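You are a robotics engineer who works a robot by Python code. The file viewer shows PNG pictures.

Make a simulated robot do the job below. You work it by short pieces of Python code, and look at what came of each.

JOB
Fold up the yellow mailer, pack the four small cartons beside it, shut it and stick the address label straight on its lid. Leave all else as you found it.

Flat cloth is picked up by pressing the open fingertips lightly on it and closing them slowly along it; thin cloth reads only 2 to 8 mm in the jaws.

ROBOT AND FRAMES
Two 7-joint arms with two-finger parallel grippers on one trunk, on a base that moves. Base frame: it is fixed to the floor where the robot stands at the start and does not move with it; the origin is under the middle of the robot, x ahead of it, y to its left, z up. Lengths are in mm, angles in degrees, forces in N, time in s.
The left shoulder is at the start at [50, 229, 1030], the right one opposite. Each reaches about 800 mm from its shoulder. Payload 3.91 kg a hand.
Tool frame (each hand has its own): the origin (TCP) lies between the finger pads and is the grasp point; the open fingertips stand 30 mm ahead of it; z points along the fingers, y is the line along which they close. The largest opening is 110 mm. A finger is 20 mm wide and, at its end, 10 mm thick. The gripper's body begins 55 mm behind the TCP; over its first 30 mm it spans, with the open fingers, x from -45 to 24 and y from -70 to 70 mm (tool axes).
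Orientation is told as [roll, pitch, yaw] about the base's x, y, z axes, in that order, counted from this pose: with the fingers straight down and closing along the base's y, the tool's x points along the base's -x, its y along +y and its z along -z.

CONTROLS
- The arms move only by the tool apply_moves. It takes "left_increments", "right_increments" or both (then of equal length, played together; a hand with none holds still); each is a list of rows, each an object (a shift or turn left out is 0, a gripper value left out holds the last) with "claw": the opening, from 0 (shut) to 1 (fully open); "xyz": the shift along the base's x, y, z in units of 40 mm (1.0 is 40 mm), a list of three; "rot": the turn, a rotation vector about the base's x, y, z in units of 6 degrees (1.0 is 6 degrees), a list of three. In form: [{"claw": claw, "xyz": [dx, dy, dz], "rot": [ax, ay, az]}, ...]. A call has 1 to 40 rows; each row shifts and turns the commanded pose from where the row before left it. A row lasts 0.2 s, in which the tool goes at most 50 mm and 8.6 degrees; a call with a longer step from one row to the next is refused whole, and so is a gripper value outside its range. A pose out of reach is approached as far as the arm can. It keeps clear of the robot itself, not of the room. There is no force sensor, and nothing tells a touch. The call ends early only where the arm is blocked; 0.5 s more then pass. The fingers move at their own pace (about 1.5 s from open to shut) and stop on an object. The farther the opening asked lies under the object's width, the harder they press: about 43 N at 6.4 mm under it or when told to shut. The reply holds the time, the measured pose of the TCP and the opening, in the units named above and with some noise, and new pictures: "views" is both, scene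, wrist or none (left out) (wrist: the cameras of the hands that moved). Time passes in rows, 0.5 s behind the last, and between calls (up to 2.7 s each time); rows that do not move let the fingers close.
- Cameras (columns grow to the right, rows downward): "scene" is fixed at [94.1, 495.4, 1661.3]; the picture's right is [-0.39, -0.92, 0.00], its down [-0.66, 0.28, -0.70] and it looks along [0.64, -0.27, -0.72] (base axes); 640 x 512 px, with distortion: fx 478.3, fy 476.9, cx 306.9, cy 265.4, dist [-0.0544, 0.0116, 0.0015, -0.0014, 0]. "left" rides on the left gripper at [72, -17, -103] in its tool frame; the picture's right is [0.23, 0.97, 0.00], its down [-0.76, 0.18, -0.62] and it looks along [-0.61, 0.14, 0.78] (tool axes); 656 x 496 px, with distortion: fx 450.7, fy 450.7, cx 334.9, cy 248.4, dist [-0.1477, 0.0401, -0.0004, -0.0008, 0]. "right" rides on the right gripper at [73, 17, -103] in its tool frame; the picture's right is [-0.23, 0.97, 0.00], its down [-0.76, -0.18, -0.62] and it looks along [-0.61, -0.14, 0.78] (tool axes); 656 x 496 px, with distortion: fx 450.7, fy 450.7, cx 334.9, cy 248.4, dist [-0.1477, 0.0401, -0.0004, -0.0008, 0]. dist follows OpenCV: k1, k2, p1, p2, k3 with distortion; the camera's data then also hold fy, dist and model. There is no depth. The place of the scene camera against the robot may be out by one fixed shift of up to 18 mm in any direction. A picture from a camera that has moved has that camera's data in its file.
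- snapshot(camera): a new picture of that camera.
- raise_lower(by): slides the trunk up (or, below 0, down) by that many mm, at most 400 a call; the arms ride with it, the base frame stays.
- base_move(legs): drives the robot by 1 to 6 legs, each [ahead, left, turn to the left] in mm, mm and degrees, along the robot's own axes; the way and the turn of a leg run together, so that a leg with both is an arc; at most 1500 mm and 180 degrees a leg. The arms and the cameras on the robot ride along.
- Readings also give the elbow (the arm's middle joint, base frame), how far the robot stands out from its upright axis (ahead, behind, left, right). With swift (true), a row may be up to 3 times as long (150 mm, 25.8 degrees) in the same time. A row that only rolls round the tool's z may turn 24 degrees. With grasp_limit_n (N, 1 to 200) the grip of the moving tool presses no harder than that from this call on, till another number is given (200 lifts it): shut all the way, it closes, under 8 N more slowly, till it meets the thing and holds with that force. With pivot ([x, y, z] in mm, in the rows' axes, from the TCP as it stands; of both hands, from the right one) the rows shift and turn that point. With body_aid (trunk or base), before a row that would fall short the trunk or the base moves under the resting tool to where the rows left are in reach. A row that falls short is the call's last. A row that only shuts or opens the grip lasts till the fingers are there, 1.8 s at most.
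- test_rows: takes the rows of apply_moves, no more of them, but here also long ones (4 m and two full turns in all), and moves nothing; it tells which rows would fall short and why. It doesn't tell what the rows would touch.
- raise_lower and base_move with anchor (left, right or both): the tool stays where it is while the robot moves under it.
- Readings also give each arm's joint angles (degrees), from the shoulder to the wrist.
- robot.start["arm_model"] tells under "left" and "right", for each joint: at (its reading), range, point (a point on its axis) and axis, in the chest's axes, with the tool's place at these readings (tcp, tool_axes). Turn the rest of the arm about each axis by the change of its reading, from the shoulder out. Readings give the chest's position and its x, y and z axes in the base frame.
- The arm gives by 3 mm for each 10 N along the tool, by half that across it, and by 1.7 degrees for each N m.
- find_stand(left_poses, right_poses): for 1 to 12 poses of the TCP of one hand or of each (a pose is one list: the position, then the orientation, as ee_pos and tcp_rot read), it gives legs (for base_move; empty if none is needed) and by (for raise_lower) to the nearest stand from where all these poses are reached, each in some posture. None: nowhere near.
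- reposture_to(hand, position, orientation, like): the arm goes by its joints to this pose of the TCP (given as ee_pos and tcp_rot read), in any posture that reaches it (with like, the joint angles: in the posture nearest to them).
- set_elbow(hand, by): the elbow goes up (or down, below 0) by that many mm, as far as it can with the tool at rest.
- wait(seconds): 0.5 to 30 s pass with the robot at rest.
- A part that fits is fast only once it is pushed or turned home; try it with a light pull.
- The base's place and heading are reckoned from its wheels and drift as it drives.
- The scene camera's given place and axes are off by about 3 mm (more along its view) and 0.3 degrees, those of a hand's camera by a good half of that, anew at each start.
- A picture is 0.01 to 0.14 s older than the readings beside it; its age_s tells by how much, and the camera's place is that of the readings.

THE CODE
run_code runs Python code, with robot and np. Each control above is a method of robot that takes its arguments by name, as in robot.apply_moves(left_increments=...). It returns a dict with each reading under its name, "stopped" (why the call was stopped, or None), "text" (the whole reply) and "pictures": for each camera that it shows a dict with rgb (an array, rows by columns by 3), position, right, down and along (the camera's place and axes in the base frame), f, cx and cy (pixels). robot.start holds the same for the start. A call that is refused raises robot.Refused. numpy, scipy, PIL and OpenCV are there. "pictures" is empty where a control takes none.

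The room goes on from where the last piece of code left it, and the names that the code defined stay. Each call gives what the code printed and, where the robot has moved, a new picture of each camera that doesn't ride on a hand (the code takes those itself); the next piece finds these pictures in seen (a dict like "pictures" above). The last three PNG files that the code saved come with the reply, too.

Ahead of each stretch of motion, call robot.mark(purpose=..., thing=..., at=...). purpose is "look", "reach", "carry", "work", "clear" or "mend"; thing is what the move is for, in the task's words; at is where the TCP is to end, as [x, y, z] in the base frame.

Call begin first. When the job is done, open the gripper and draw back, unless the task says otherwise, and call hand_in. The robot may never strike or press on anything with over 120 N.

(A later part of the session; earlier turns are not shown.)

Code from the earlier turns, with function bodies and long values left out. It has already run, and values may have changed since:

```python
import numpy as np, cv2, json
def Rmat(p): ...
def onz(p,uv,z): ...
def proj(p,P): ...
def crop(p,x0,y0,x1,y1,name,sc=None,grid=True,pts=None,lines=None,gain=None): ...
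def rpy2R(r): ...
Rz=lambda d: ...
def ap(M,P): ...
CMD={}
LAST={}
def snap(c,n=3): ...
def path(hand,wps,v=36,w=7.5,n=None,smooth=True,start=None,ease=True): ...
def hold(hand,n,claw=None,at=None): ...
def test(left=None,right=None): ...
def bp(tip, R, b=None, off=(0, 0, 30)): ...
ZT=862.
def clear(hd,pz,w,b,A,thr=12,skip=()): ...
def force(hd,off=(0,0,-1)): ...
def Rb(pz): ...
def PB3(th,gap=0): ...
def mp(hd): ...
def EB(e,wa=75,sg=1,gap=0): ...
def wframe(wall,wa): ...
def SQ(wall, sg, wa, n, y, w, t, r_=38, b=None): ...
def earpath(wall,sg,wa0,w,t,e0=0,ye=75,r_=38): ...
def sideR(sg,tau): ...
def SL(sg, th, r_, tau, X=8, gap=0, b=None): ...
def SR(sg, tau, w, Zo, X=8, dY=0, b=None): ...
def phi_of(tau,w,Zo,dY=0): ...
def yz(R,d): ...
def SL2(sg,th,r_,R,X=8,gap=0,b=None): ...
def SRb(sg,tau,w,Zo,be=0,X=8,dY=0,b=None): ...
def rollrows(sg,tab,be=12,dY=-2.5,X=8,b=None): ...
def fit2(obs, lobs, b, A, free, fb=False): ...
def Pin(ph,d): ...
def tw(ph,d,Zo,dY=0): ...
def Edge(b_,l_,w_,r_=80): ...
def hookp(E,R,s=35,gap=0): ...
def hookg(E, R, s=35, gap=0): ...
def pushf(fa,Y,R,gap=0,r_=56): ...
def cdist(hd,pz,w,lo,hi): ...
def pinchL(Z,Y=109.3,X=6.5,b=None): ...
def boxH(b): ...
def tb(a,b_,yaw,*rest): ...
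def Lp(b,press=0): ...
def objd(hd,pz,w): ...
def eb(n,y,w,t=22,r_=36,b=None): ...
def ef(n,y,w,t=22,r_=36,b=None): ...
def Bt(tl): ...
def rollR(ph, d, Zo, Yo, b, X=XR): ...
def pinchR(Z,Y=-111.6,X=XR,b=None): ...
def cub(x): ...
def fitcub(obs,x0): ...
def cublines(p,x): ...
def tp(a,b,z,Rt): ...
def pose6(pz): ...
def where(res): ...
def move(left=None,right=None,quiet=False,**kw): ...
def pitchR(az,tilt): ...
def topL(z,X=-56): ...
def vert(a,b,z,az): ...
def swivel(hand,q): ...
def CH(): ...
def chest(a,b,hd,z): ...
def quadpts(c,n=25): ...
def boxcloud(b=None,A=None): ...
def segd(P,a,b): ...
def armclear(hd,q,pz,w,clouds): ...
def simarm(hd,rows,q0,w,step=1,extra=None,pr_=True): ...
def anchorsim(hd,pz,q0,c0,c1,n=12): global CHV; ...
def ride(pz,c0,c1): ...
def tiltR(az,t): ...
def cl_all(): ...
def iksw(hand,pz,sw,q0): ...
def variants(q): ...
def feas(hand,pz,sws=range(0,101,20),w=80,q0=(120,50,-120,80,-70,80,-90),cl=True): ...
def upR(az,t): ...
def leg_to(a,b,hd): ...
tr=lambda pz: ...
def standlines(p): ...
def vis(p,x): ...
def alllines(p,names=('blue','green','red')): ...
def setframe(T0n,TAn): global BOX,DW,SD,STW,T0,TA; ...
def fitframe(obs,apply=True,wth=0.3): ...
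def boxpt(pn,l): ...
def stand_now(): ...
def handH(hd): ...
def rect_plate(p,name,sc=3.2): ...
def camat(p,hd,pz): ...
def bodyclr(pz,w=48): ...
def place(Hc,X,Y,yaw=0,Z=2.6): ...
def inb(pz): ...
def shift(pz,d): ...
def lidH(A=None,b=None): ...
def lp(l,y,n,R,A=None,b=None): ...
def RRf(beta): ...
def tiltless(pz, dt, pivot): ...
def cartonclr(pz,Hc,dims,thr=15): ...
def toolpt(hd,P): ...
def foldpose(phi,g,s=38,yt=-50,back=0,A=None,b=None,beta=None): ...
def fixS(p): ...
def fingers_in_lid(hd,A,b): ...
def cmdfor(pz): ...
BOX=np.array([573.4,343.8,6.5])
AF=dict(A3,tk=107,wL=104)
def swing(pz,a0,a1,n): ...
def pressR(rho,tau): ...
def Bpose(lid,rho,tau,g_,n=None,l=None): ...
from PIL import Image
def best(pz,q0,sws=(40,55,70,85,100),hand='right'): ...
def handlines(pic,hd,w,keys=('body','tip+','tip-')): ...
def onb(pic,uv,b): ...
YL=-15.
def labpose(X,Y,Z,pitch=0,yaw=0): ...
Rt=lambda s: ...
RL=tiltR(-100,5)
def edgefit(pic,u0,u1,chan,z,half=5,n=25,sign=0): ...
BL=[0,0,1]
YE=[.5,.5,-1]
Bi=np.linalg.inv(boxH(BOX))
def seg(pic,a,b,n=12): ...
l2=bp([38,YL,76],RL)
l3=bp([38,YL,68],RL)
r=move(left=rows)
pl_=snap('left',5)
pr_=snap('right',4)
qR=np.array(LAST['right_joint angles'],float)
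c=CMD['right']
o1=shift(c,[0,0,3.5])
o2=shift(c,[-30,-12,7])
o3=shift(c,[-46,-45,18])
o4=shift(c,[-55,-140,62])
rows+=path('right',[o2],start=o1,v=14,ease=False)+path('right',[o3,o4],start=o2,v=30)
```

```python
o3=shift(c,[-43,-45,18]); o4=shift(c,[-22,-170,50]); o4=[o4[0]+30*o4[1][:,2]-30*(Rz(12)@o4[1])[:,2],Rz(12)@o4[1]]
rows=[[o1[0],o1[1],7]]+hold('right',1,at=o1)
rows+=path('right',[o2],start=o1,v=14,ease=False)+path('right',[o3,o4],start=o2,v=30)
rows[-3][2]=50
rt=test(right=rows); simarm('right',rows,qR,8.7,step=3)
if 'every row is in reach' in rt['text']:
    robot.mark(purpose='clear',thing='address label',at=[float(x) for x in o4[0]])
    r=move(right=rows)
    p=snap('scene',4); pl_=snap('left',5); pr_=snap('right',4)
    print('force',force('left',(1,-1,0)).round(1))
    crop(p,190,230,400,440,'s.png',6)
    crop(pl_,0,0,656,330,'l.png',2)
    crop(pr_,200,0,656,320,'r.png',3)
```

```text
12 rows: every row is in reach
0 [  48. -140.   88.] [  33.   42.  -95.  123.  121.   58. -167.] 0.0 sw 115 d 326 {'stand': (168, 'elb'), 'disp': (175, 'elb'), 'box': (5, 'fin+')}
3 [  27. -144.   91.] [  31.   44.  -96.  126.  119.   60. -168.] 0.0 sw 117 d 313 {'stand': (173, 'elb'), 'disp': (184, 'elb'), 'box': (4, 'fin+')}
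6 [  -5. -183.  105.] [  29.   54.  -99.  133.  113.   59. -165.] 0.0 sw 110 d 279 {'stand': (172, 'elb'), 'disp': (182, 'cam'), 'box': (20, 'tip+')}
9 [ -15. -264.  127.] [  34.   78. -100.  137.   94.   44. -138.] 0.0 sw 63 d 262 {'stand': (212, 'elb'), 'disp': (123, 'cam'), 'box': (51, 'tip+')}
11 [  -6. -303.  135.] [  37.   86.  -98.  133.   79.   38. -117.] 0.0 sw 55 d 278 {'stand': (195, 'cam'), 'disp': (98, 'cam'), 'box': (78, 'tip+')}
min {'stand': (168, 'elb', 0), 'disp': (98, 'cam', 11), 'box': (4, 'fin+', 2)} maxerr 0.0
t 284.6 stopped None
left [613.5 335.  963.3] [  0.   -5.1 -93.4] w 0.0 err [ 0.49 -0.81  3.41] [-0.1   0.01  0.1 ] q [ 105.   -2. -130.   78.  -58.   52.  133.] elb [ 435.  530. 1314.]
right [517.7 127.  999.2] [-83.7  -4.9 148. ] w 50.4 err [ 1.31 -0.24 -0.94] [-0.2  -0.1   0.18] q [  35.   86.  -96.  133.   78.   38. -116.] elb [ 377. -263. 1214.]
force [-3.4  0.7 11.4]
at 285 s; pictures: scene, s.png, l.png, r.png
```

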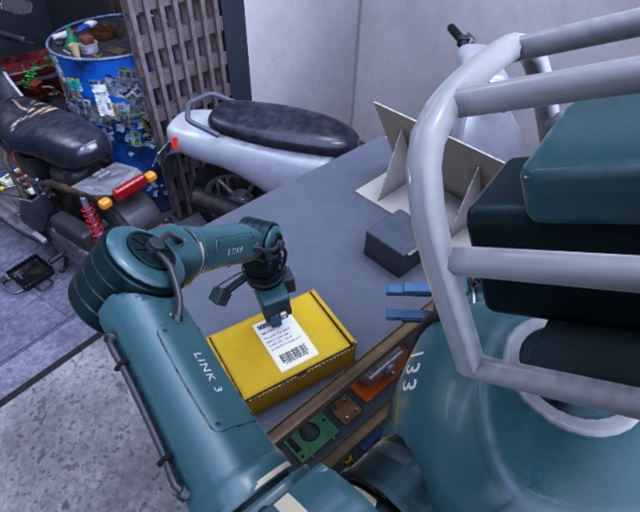

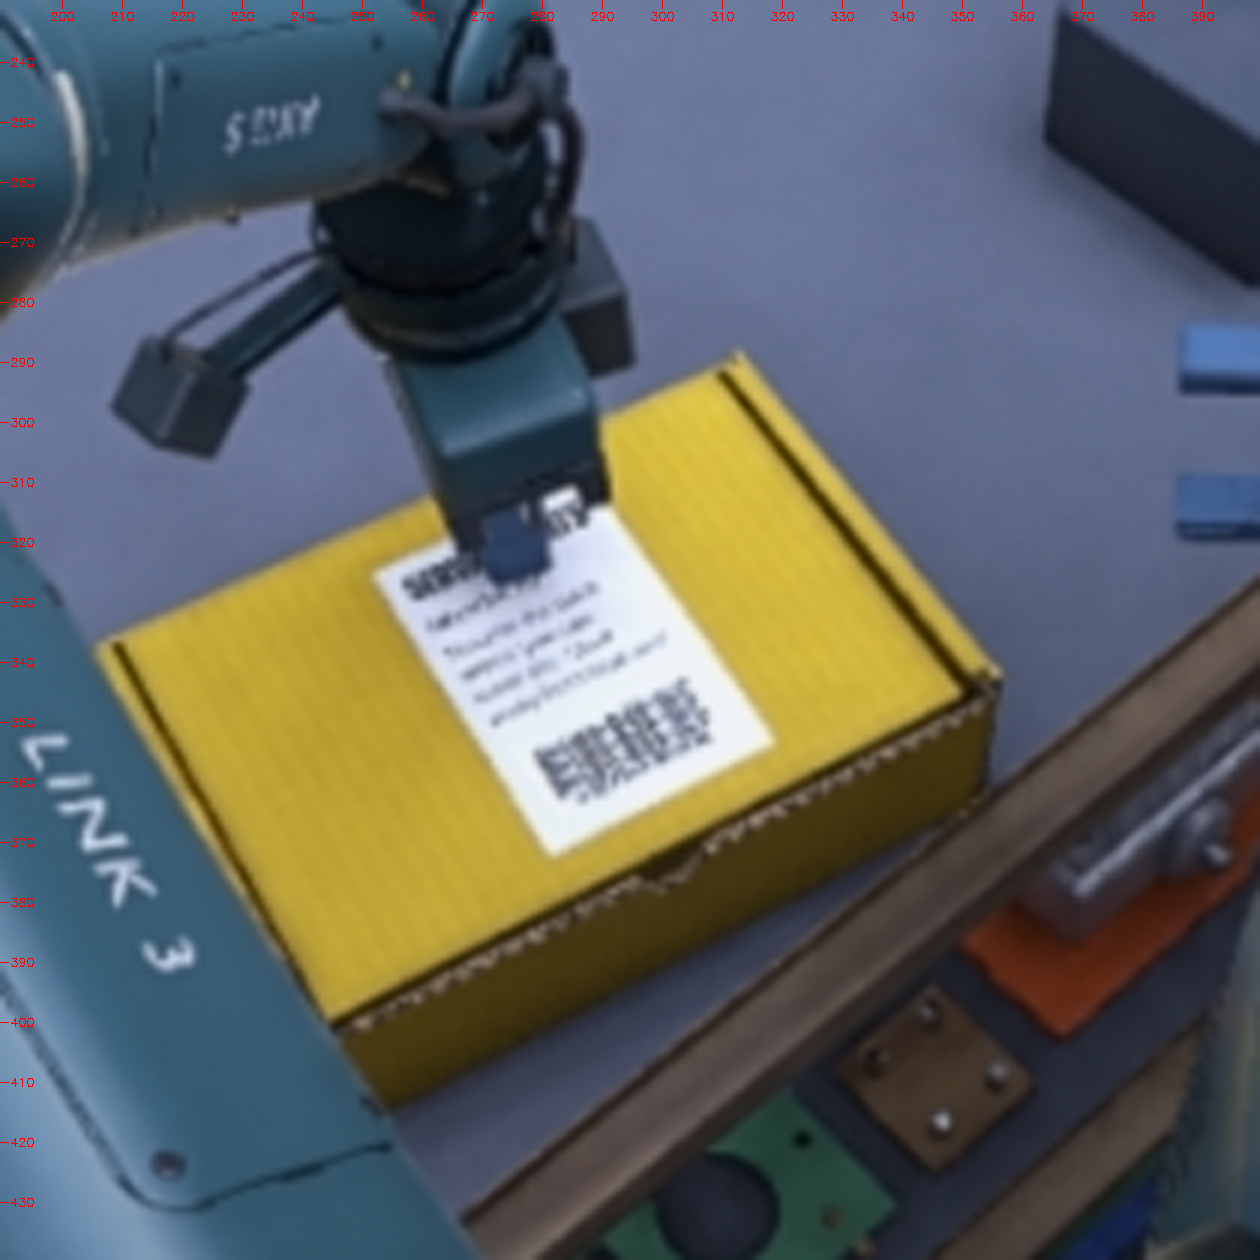

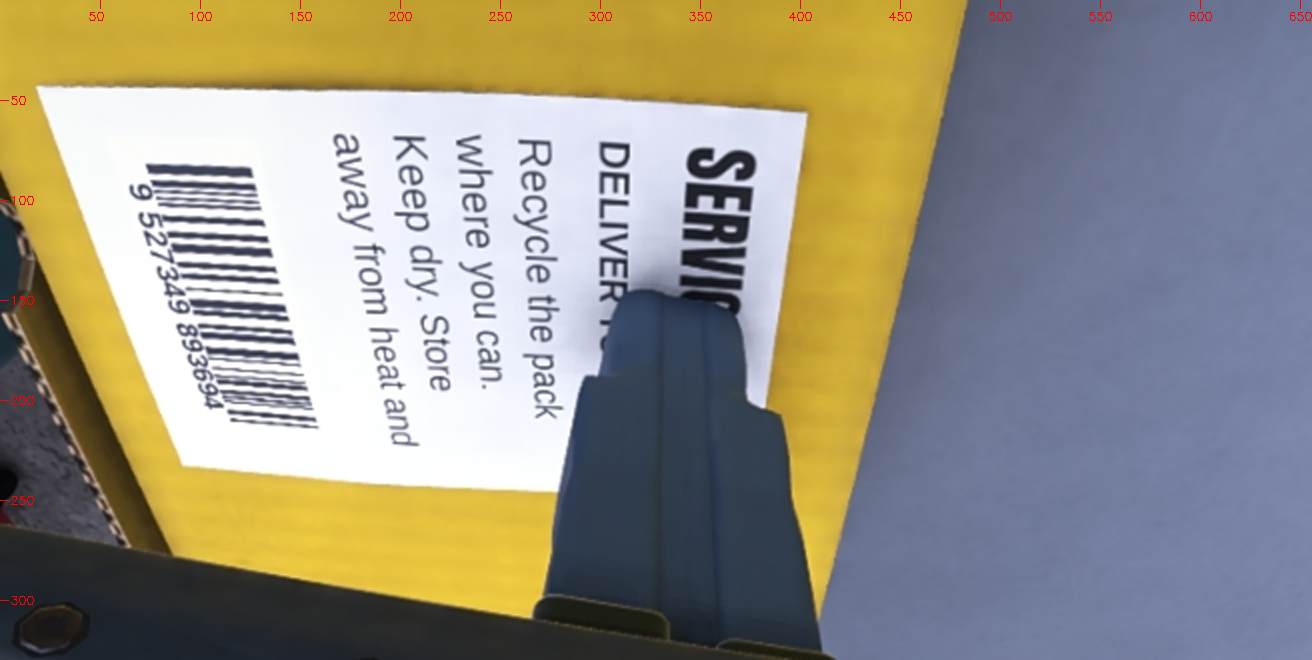

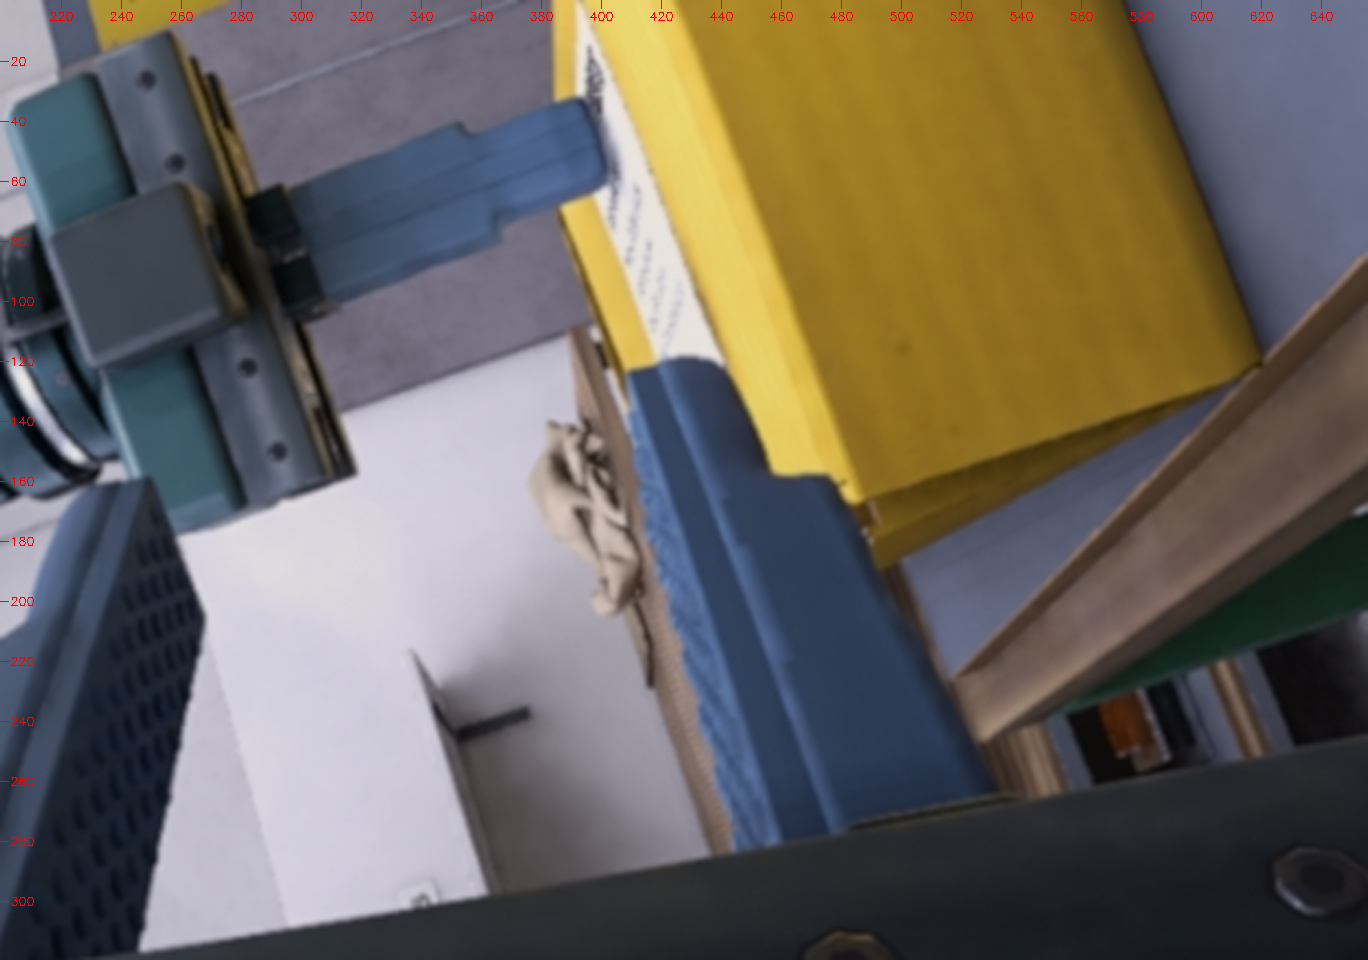

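```python
print('left edge',[edgefit(pl_,a,b,BL,z)[:2] for a,b,z in (((25,44),(120,45),68.4),((140,45),(250,47),69.6),((275,48),(395,55),71))])
print('right edge',[edgefit(pl_,a,b,BL,z)[:2] for a,b,z in (((98,233),(175,240),68.4),((195,242),(268,245),69.6))])
def dab(X0,X1,Z1,Y1=YL,Z0=78):
    a=bp([X0-5,YL,Z0],RL); b=bp([X1+5,Y1,Z0-1],RL); b2=bp([X1,Y1,Z1+7],RL); c_=bp([X1,Y1,Z1],RL)
    rows=path('left',[a],n=1)+path('left',[b,b2],start=a,v=16,ease=False)+path('left',[c_],start=b2,v=3.5,ease=False)+hold('left',2,at=c_)
    return rows,c_
rows,c_=dab(38,-1,66.3,Z0=79)
robot.mark(purpose='work',thing='address label',at=[float(x) for x in c_[0]])
r=move(left=rows)
pl_=snap('left',5); pr_=snap('right',4)
print('force',force('left',(1,-1,0)).round(1), 'tip', inb([np.array(r['left_ee_pos']),rpy2R(r['left_tcp_rot'])]).round(1))
crop(pl_,0,0,656,330,'l.png',2)
crop(pr_,340,0,656,220,'r.png',4)
```

```text
left edge [(array([-40.4,  25.4]), np.float64(-0.63)), (array([-2.9, 25.8]), np.float64(0.61)), (array([37. , 26.5]), np.float64(-0.04))]
right edge [(array([-38.2, -51.5]), np.float64(-3.27)), (array([  0.8, -51.2]), np.float64(0.8))]
t 286.2 stopped None
left [574.9 330.9 962.5] [  0.1  -5.1 -93.4] w 0.0 err [ 0.64 -0.49  4.31] [-0.11 -0.09  0.11] q [ 109.   -1. -132.   89.  -60.   46.  141.] elb [ 429.  538. 1334.]
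right [517.6 127.3 999.1] [-83.8  -4.9 148. ] w 50.4 err [ 1.21  0.06 -1.04] [-0.12 -0.15  0.17] q [  35.   86.  -96.  133.   78.   38. -117.] elb [ 377. -263. 1214.]
force [-2.2  2.4 14.3] tip [ -0.4 -15.6  70.6]
at 286 s; pictures: scene, l.png, r.png
```

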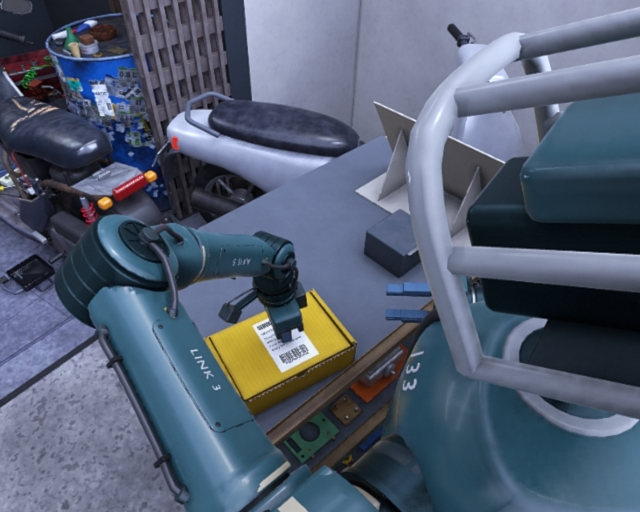

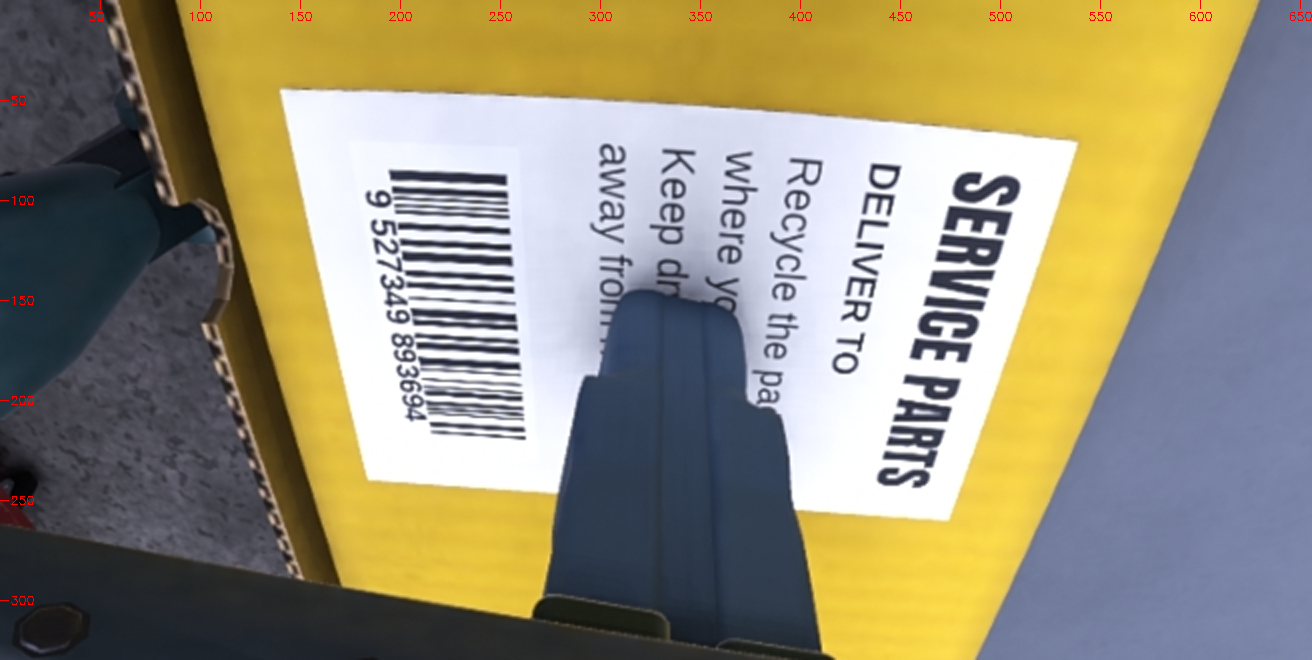

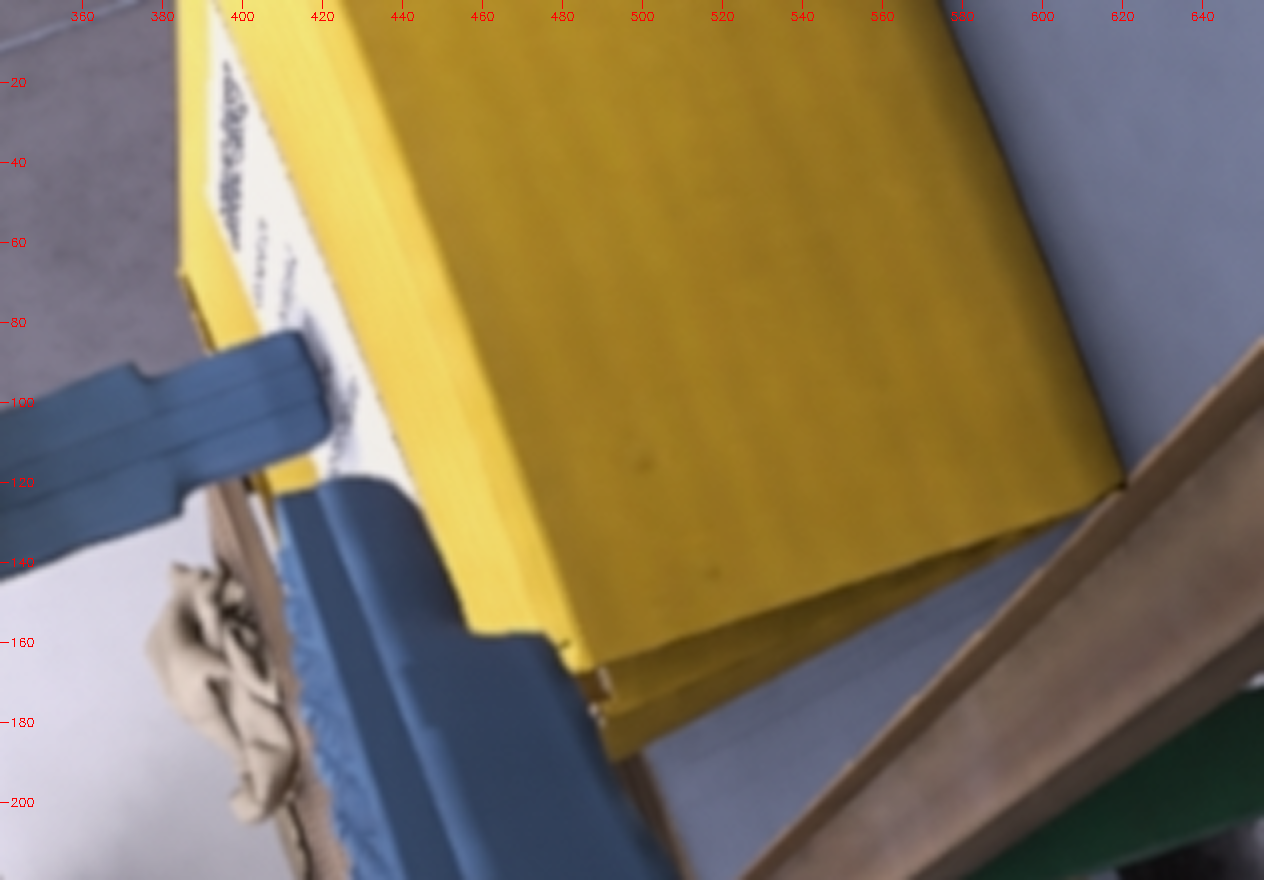

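```python
rows,c_=dab(-1,-40,65.3,Z0=78)
rt=test(left=rows)
robot.mark(purpose='work',thing='address label',at=[float(x) for x in c_[0]])
r=move(left=rows)
pl_=snap('left',5); pr_=snap('right',4)
print('force',force('left',(1,-1,0)).round(1), 'tip', inb([np.array(r['left_ee_pos']),rpy2R(r['left_tcp_rot'])]).round(1))
crop(pl_,0,0,656,330,'l.png',2)
crop(pr_,340,0,656,220,'r.png',4)
```

```text
8 rows: every row is in reach
t 287.9 stopped None
left [536.4 326.3 960.4] [  0.   -5.1 -93.4] w 0.0 err [ 0.89 -0.68  3.21] [-0.1   0.01  0.1 ] q [ 112.   -0. -133.   99.  -64.   42.  149.] elb [ 425.  538. 1350.]
right [517.7 127.3 999.2] [-83.8  -4.9 148. ] w 50.4 err [ 1.31  0.06 -0.94] [-0.12 -0.15  0.17] q [  35.   87.  -96.  133.   78.   38. -117.] elb [ 377. -262. 1212.]
force [-0.7  1.3 10.7] tip [-39.2 -15.8  68.5]
at 288 s; pictures: scene, l.png, r.png
```

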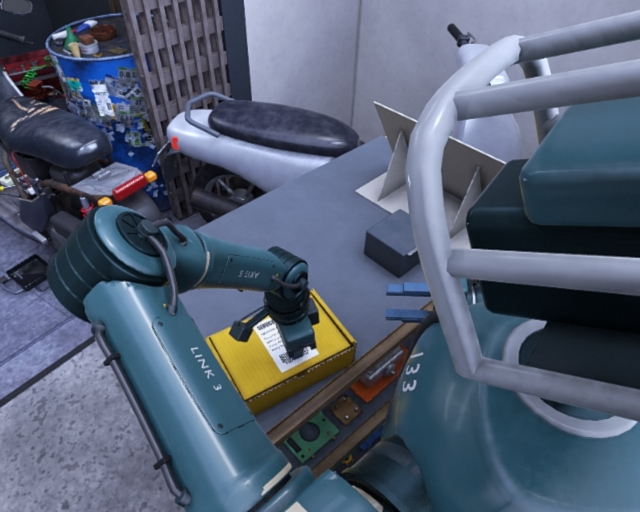

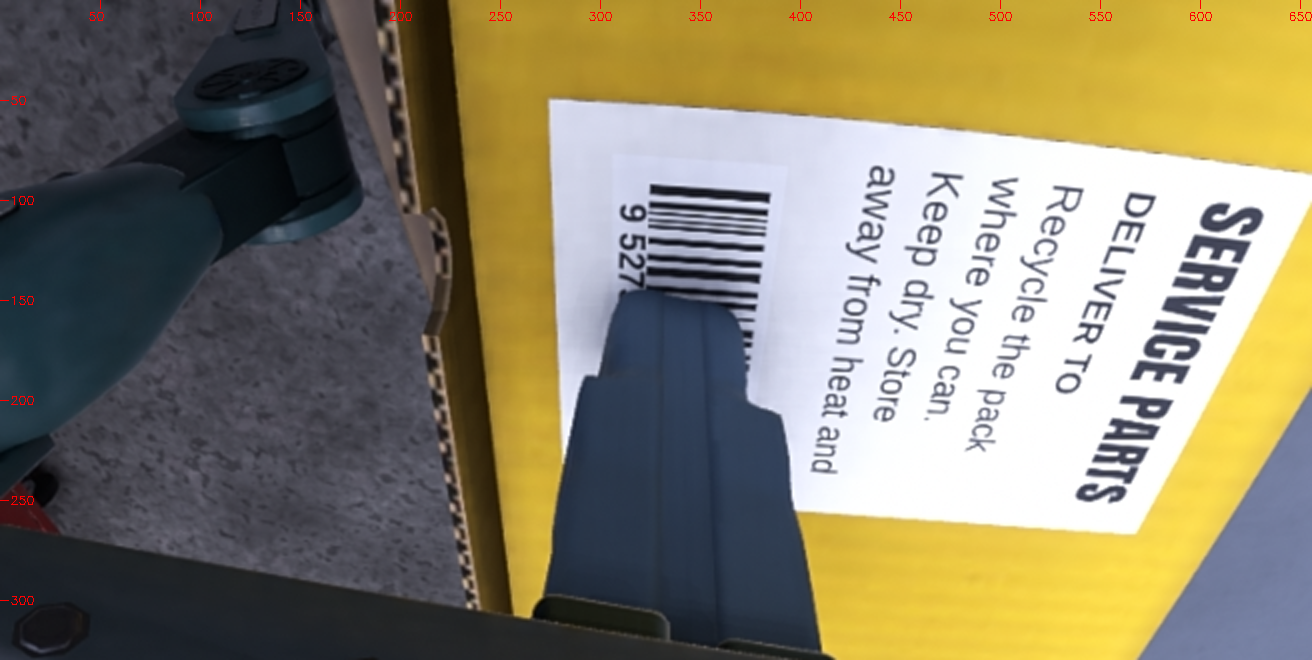

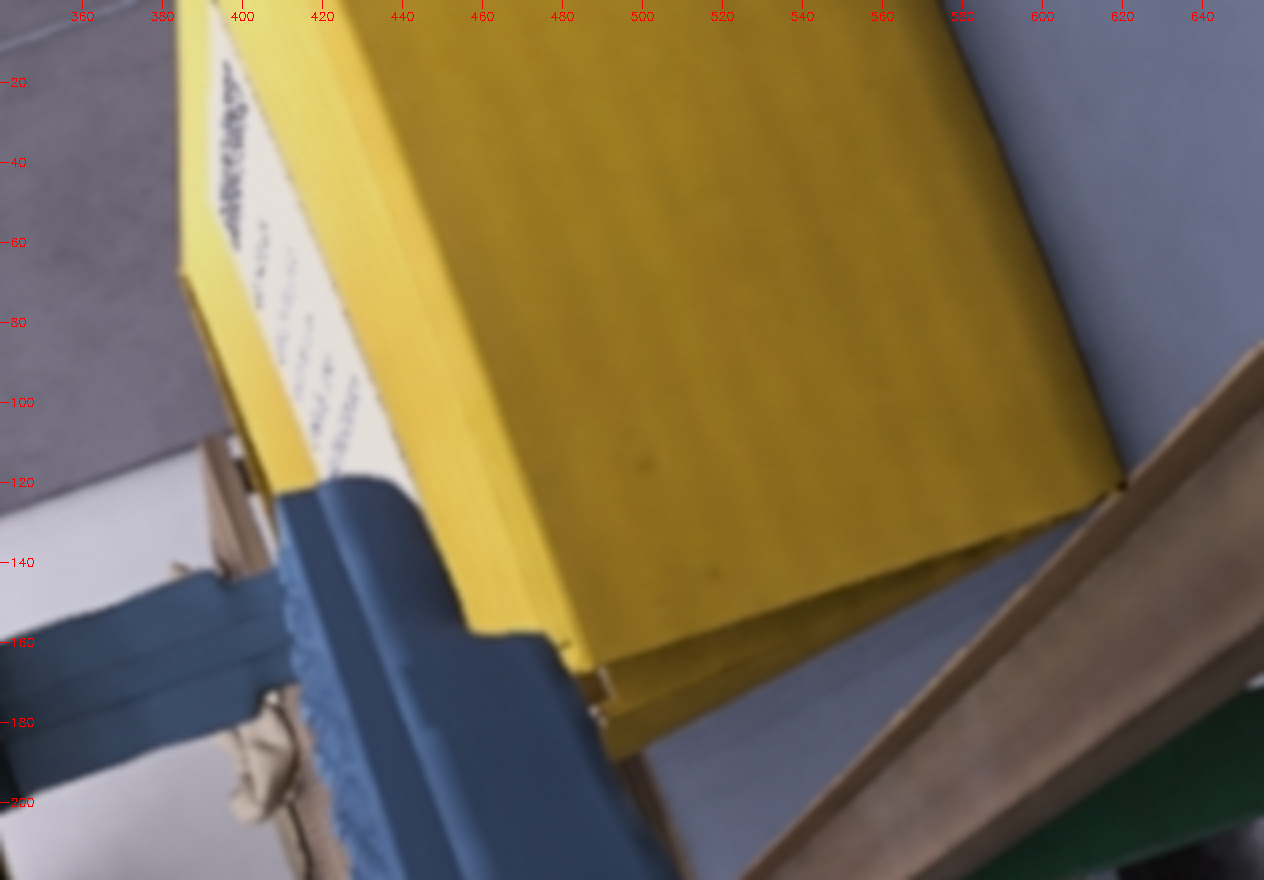

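```python
e1=bp([-40,YL,90],RL); e2=bp([5,45,210],tiltR(-100,14))
rows=path('left',[e1,e2],v=28); rows[1][2]=85
rowsR=hold('right',1,80)
rt=test(left=rows)
if 'every row is in reach' in rt['text']:
    robot.mark(purpose='clear',thing='mailer',at=[float(x) for x in e2[0]])
    r=move(left=rows)
    p=snap('scene',5); pl_=snap('left',5); pr_=snap('right',4)
    crop(p,190,230,400,440,'s.png',6)
    crop(pl_,0,0,656,330,'l.png',2)
    crop(pr_,340,0,656,220,'r.png',4)
```

```text
8 rows: every row is in reach
t 290.0 stopped None
left [ 575.5  394.9 1103.4] [  0.  -14.3 -93.3] w 85.4 err [ 1.78 -1.42  2.29] [-0.3   0.02  0.2 ] q [ 120.   20. -122.   96.  -50.   60.  127.] elb [ 364.  634. 1383.]
right [517.8 127.3 999.1] [-83.8  -4.9 148. ] w 50.4 err [ 1.41  0.06 -1.04] [-0.12 -0.15  0.17] q [  35.   87.  -96.  133.   78.   38. -117.] elb [ 377. -262. 1212.]
at 290 s; pictures: scene, s.png, l.png, r.png
```

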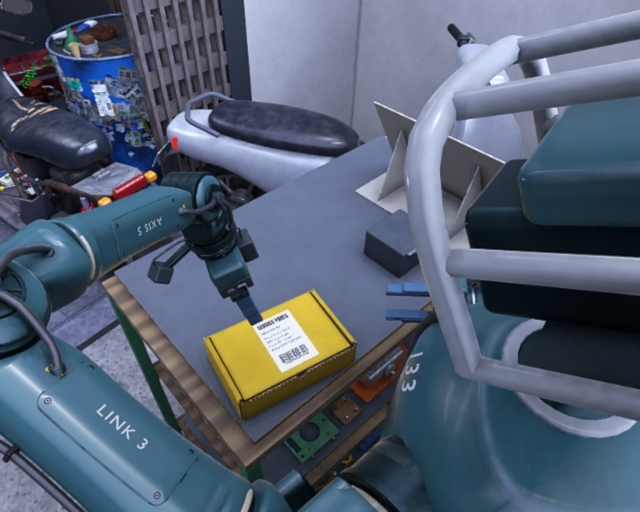

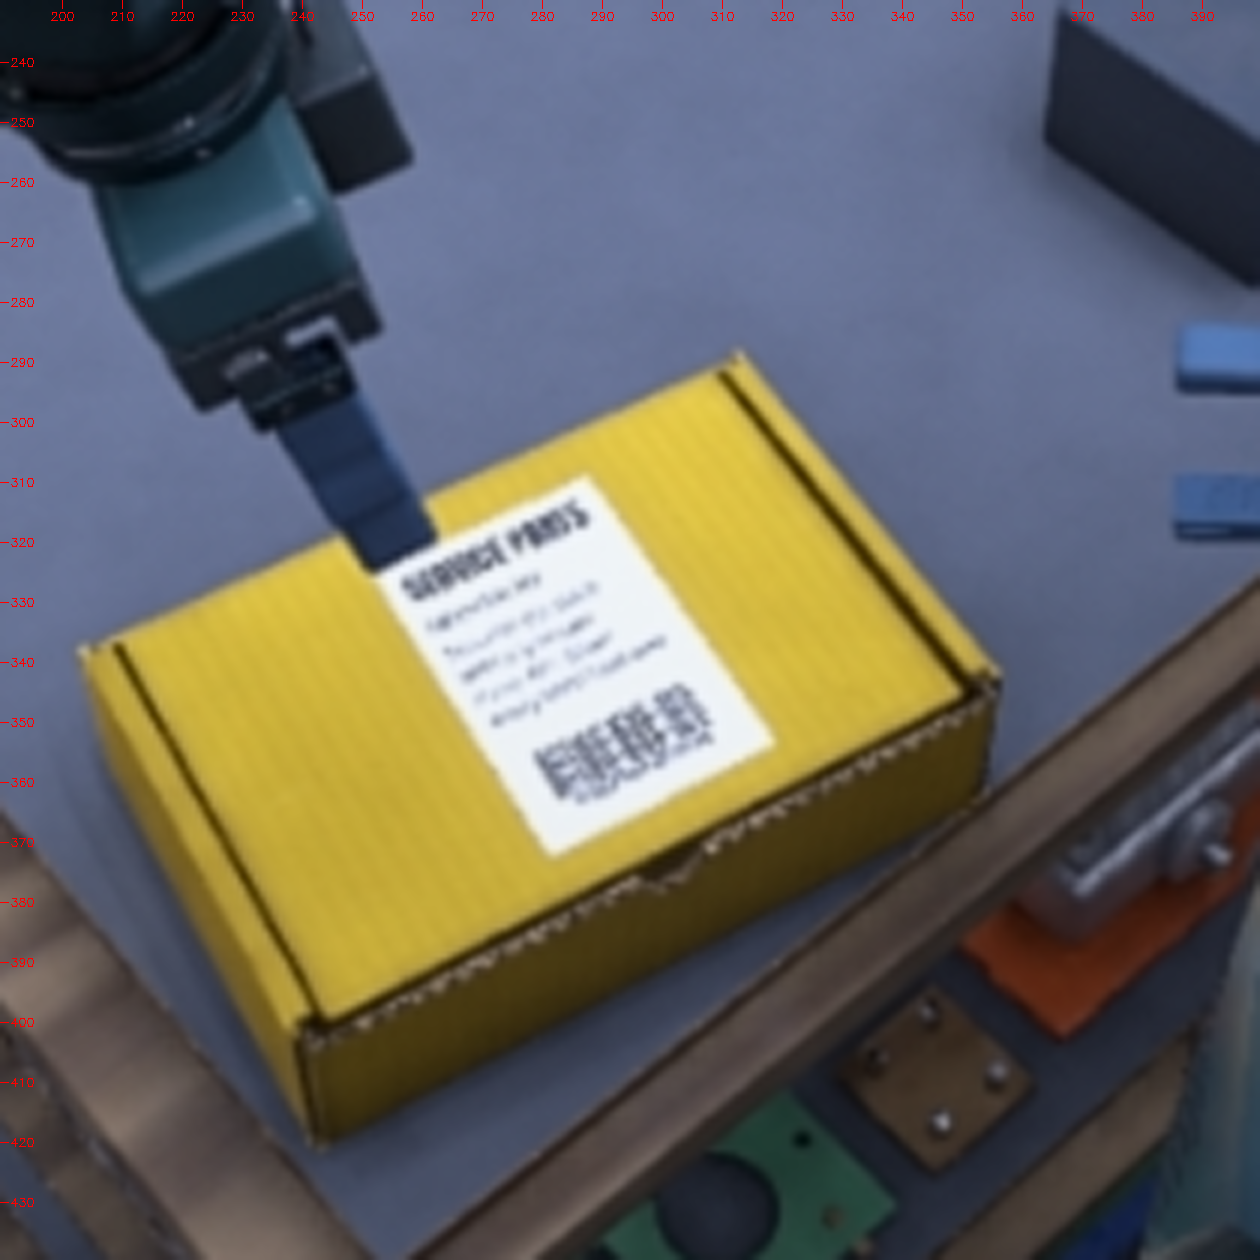

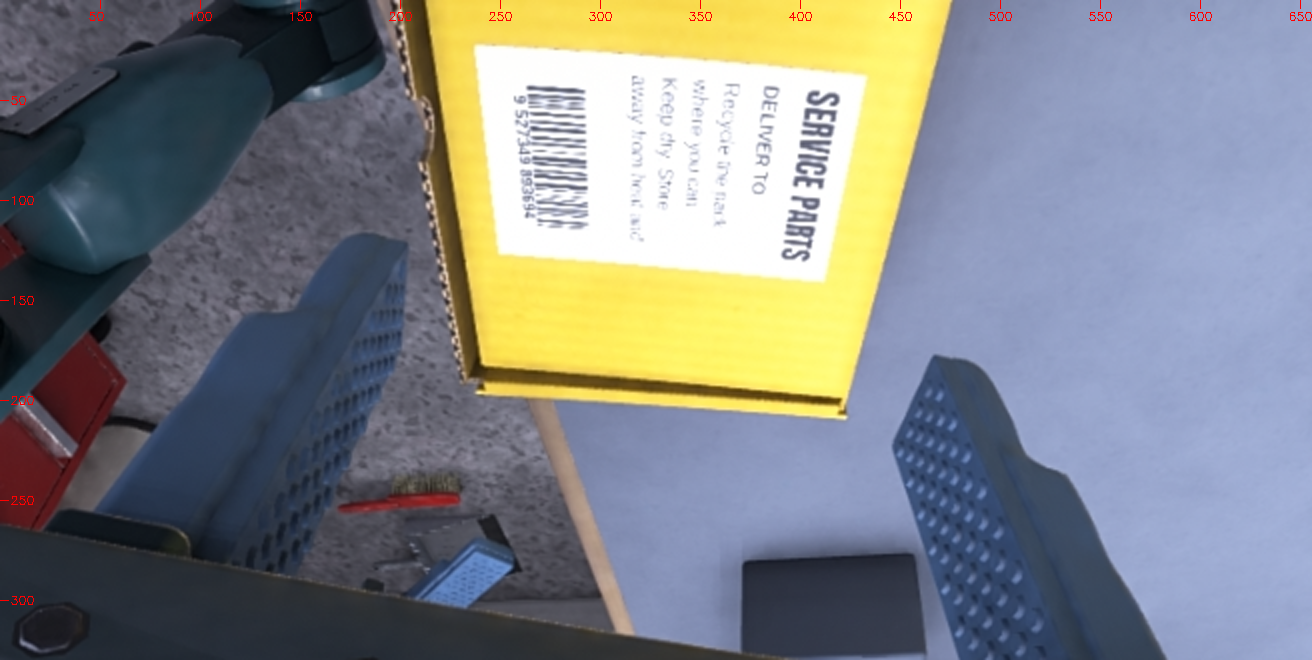

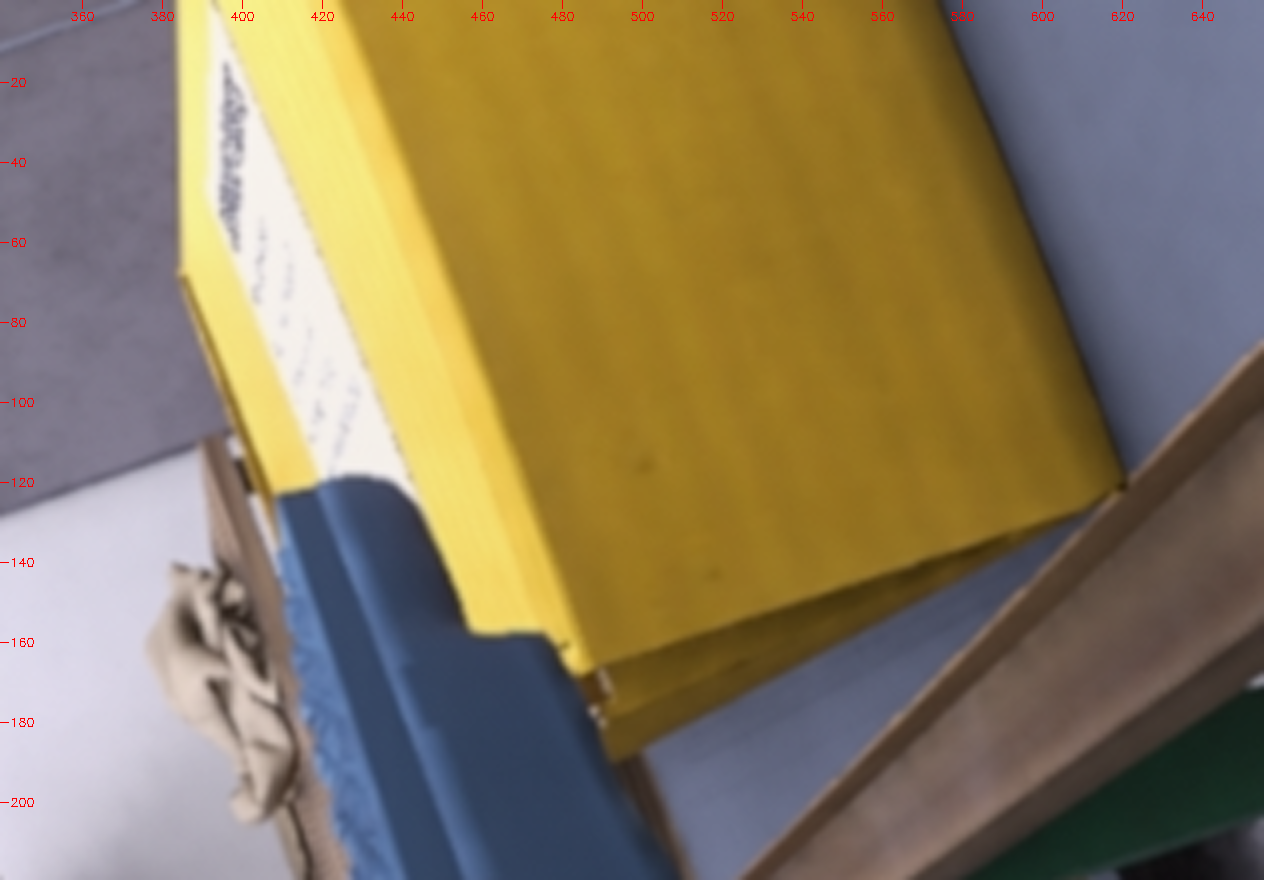

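```python
print('lab far',edgefit(pl_,(432,42),(413,136),BL,71.5))
print('lab near',edgefit(pl_,(238,27),(249,123),BL,67.5))
print('lid back',edgefit(pl_,(475,4),(425,195),YE,70.7))
print('lid front',edgefit(pl_,(215,6),(238,178),[.5,.5,0],66,half=3))
C=np.array([(237.5,22.5),(249.5,127),(412.5,141),(433,37.5)]); print(np.array([ap(Bi,onz(pl_,u,ZT+z))[0] for u,z in zip(C,(67.5,67.5,71.5,71.5))]).round(1))
s0=robot.start['pictures']['scene']
a=cv2.resize(s0['rgb'][90:300,330:520],None,fx=3.3,fy=3.3,interpolation=cv2.INTER_CUBIC); b=cv2.resize(p['rgb'][90:300,330:520],None,fx=3.3,fy=3.3,interpolation=cv2.INTER_CUBIC)
Image.fromarray(np.hstack([a,b])).save('a.png')
B=onz(pl_,(200,249),10)[0]; print('brush',B.round(),proj(s0,B))
cands=[]
for k,v in list(globals().items()):
    vs=[(k,v)] if isinstance(v,dict) and 'rgb' in v and 'position' in v else []
    for kk,vv in vs:
        try:
            c_=(B-np.array(vv['position']))@Rmat(vv).T
            if c_[2]>100 and np.hypot(c_[0],c_[1])<0.8*c_[2]: cands.append((kk,proj(vv,B)[0].round().tolist()))
        except Exception: pass
print(cands)
for kk in ('left','right'):
    v=robot.start['pictures'].get(kk)
    if v is not None:
        c_=(B-np.array(v['position']))@Rmat(v).T; print(kk,c_.round(),proj(v,B).round())
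Image.fromarray(np.hstack([robot.start['pictures'][k]['rgb'] for k in ('left','right') if k in robot.start['pictures']] or [s0['rgb']])).save('b.png')
```

```text
lab far (array([56.9, -7.8]), np.float64(0.72), 0.08, 69)
lab near (array([-57.8, -10. ]), np.float64(0.66), 0.19, 70)
lid back (array([ 76. , -17.5]), np.float64(0.7), 0.08, 151)
lid front (array([-70.6, -27.1]), np.float64(0.74), 0.1, 137)
[[-57.7  26.2  67.5]
 [-56.9 -50.2  67.5]
 [ 57.9 -48.7  71.5]
 [ 56.3  27.9  71.5]]
brush [  170. -1167.    10.] [[716.57 441.63]]
[('R2', [155.0, 397.0]), ('pl_', [200.0, 249.0])]
left [-1303. -1050.   754.] [[-641. -538.]]
right [-1158.  -616.  1031.] [[-105.   14.]]
at 290 s; pictures: a.png, b.png
```

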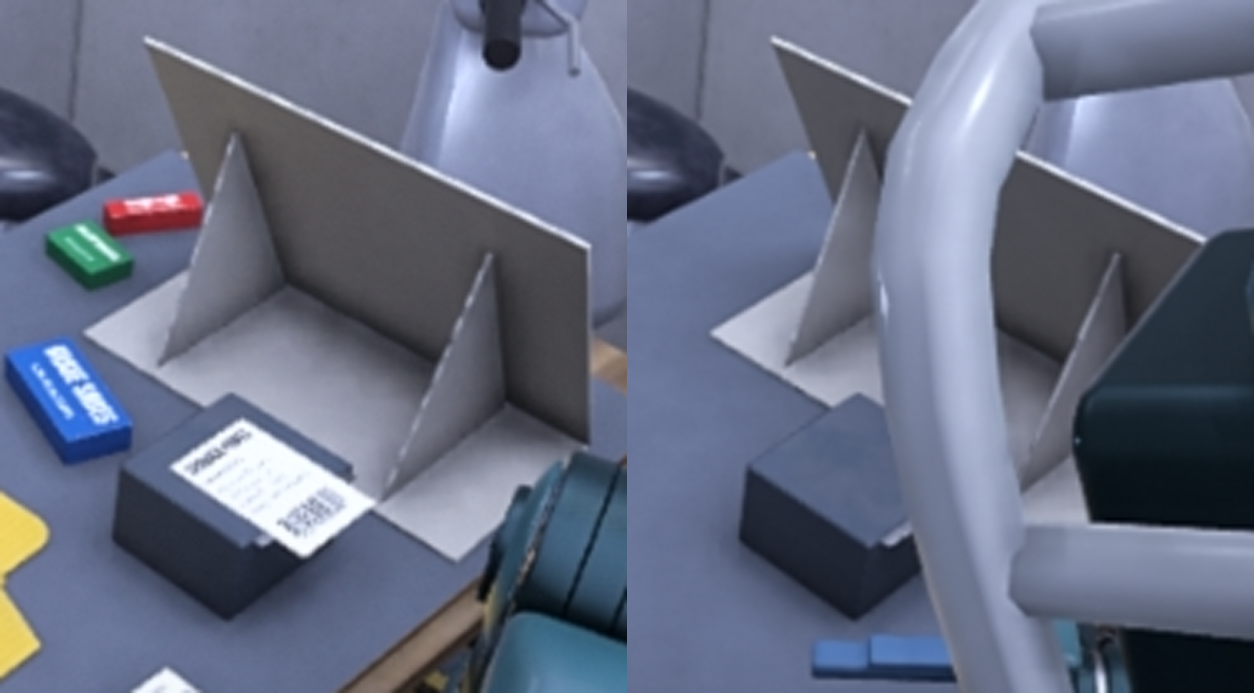

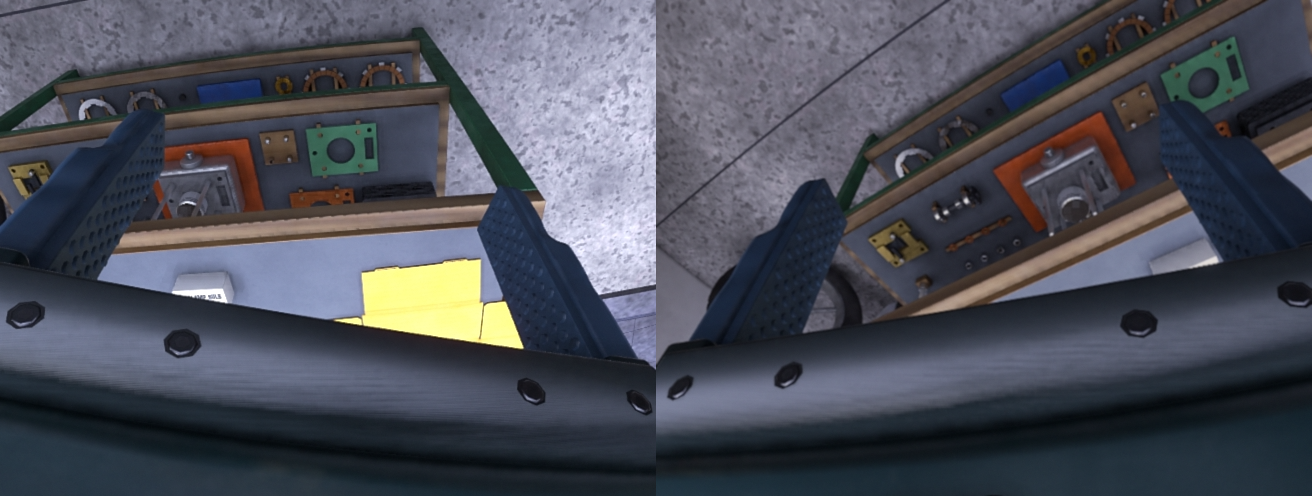

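Request:
hand_in()

```text
Handed in.
```

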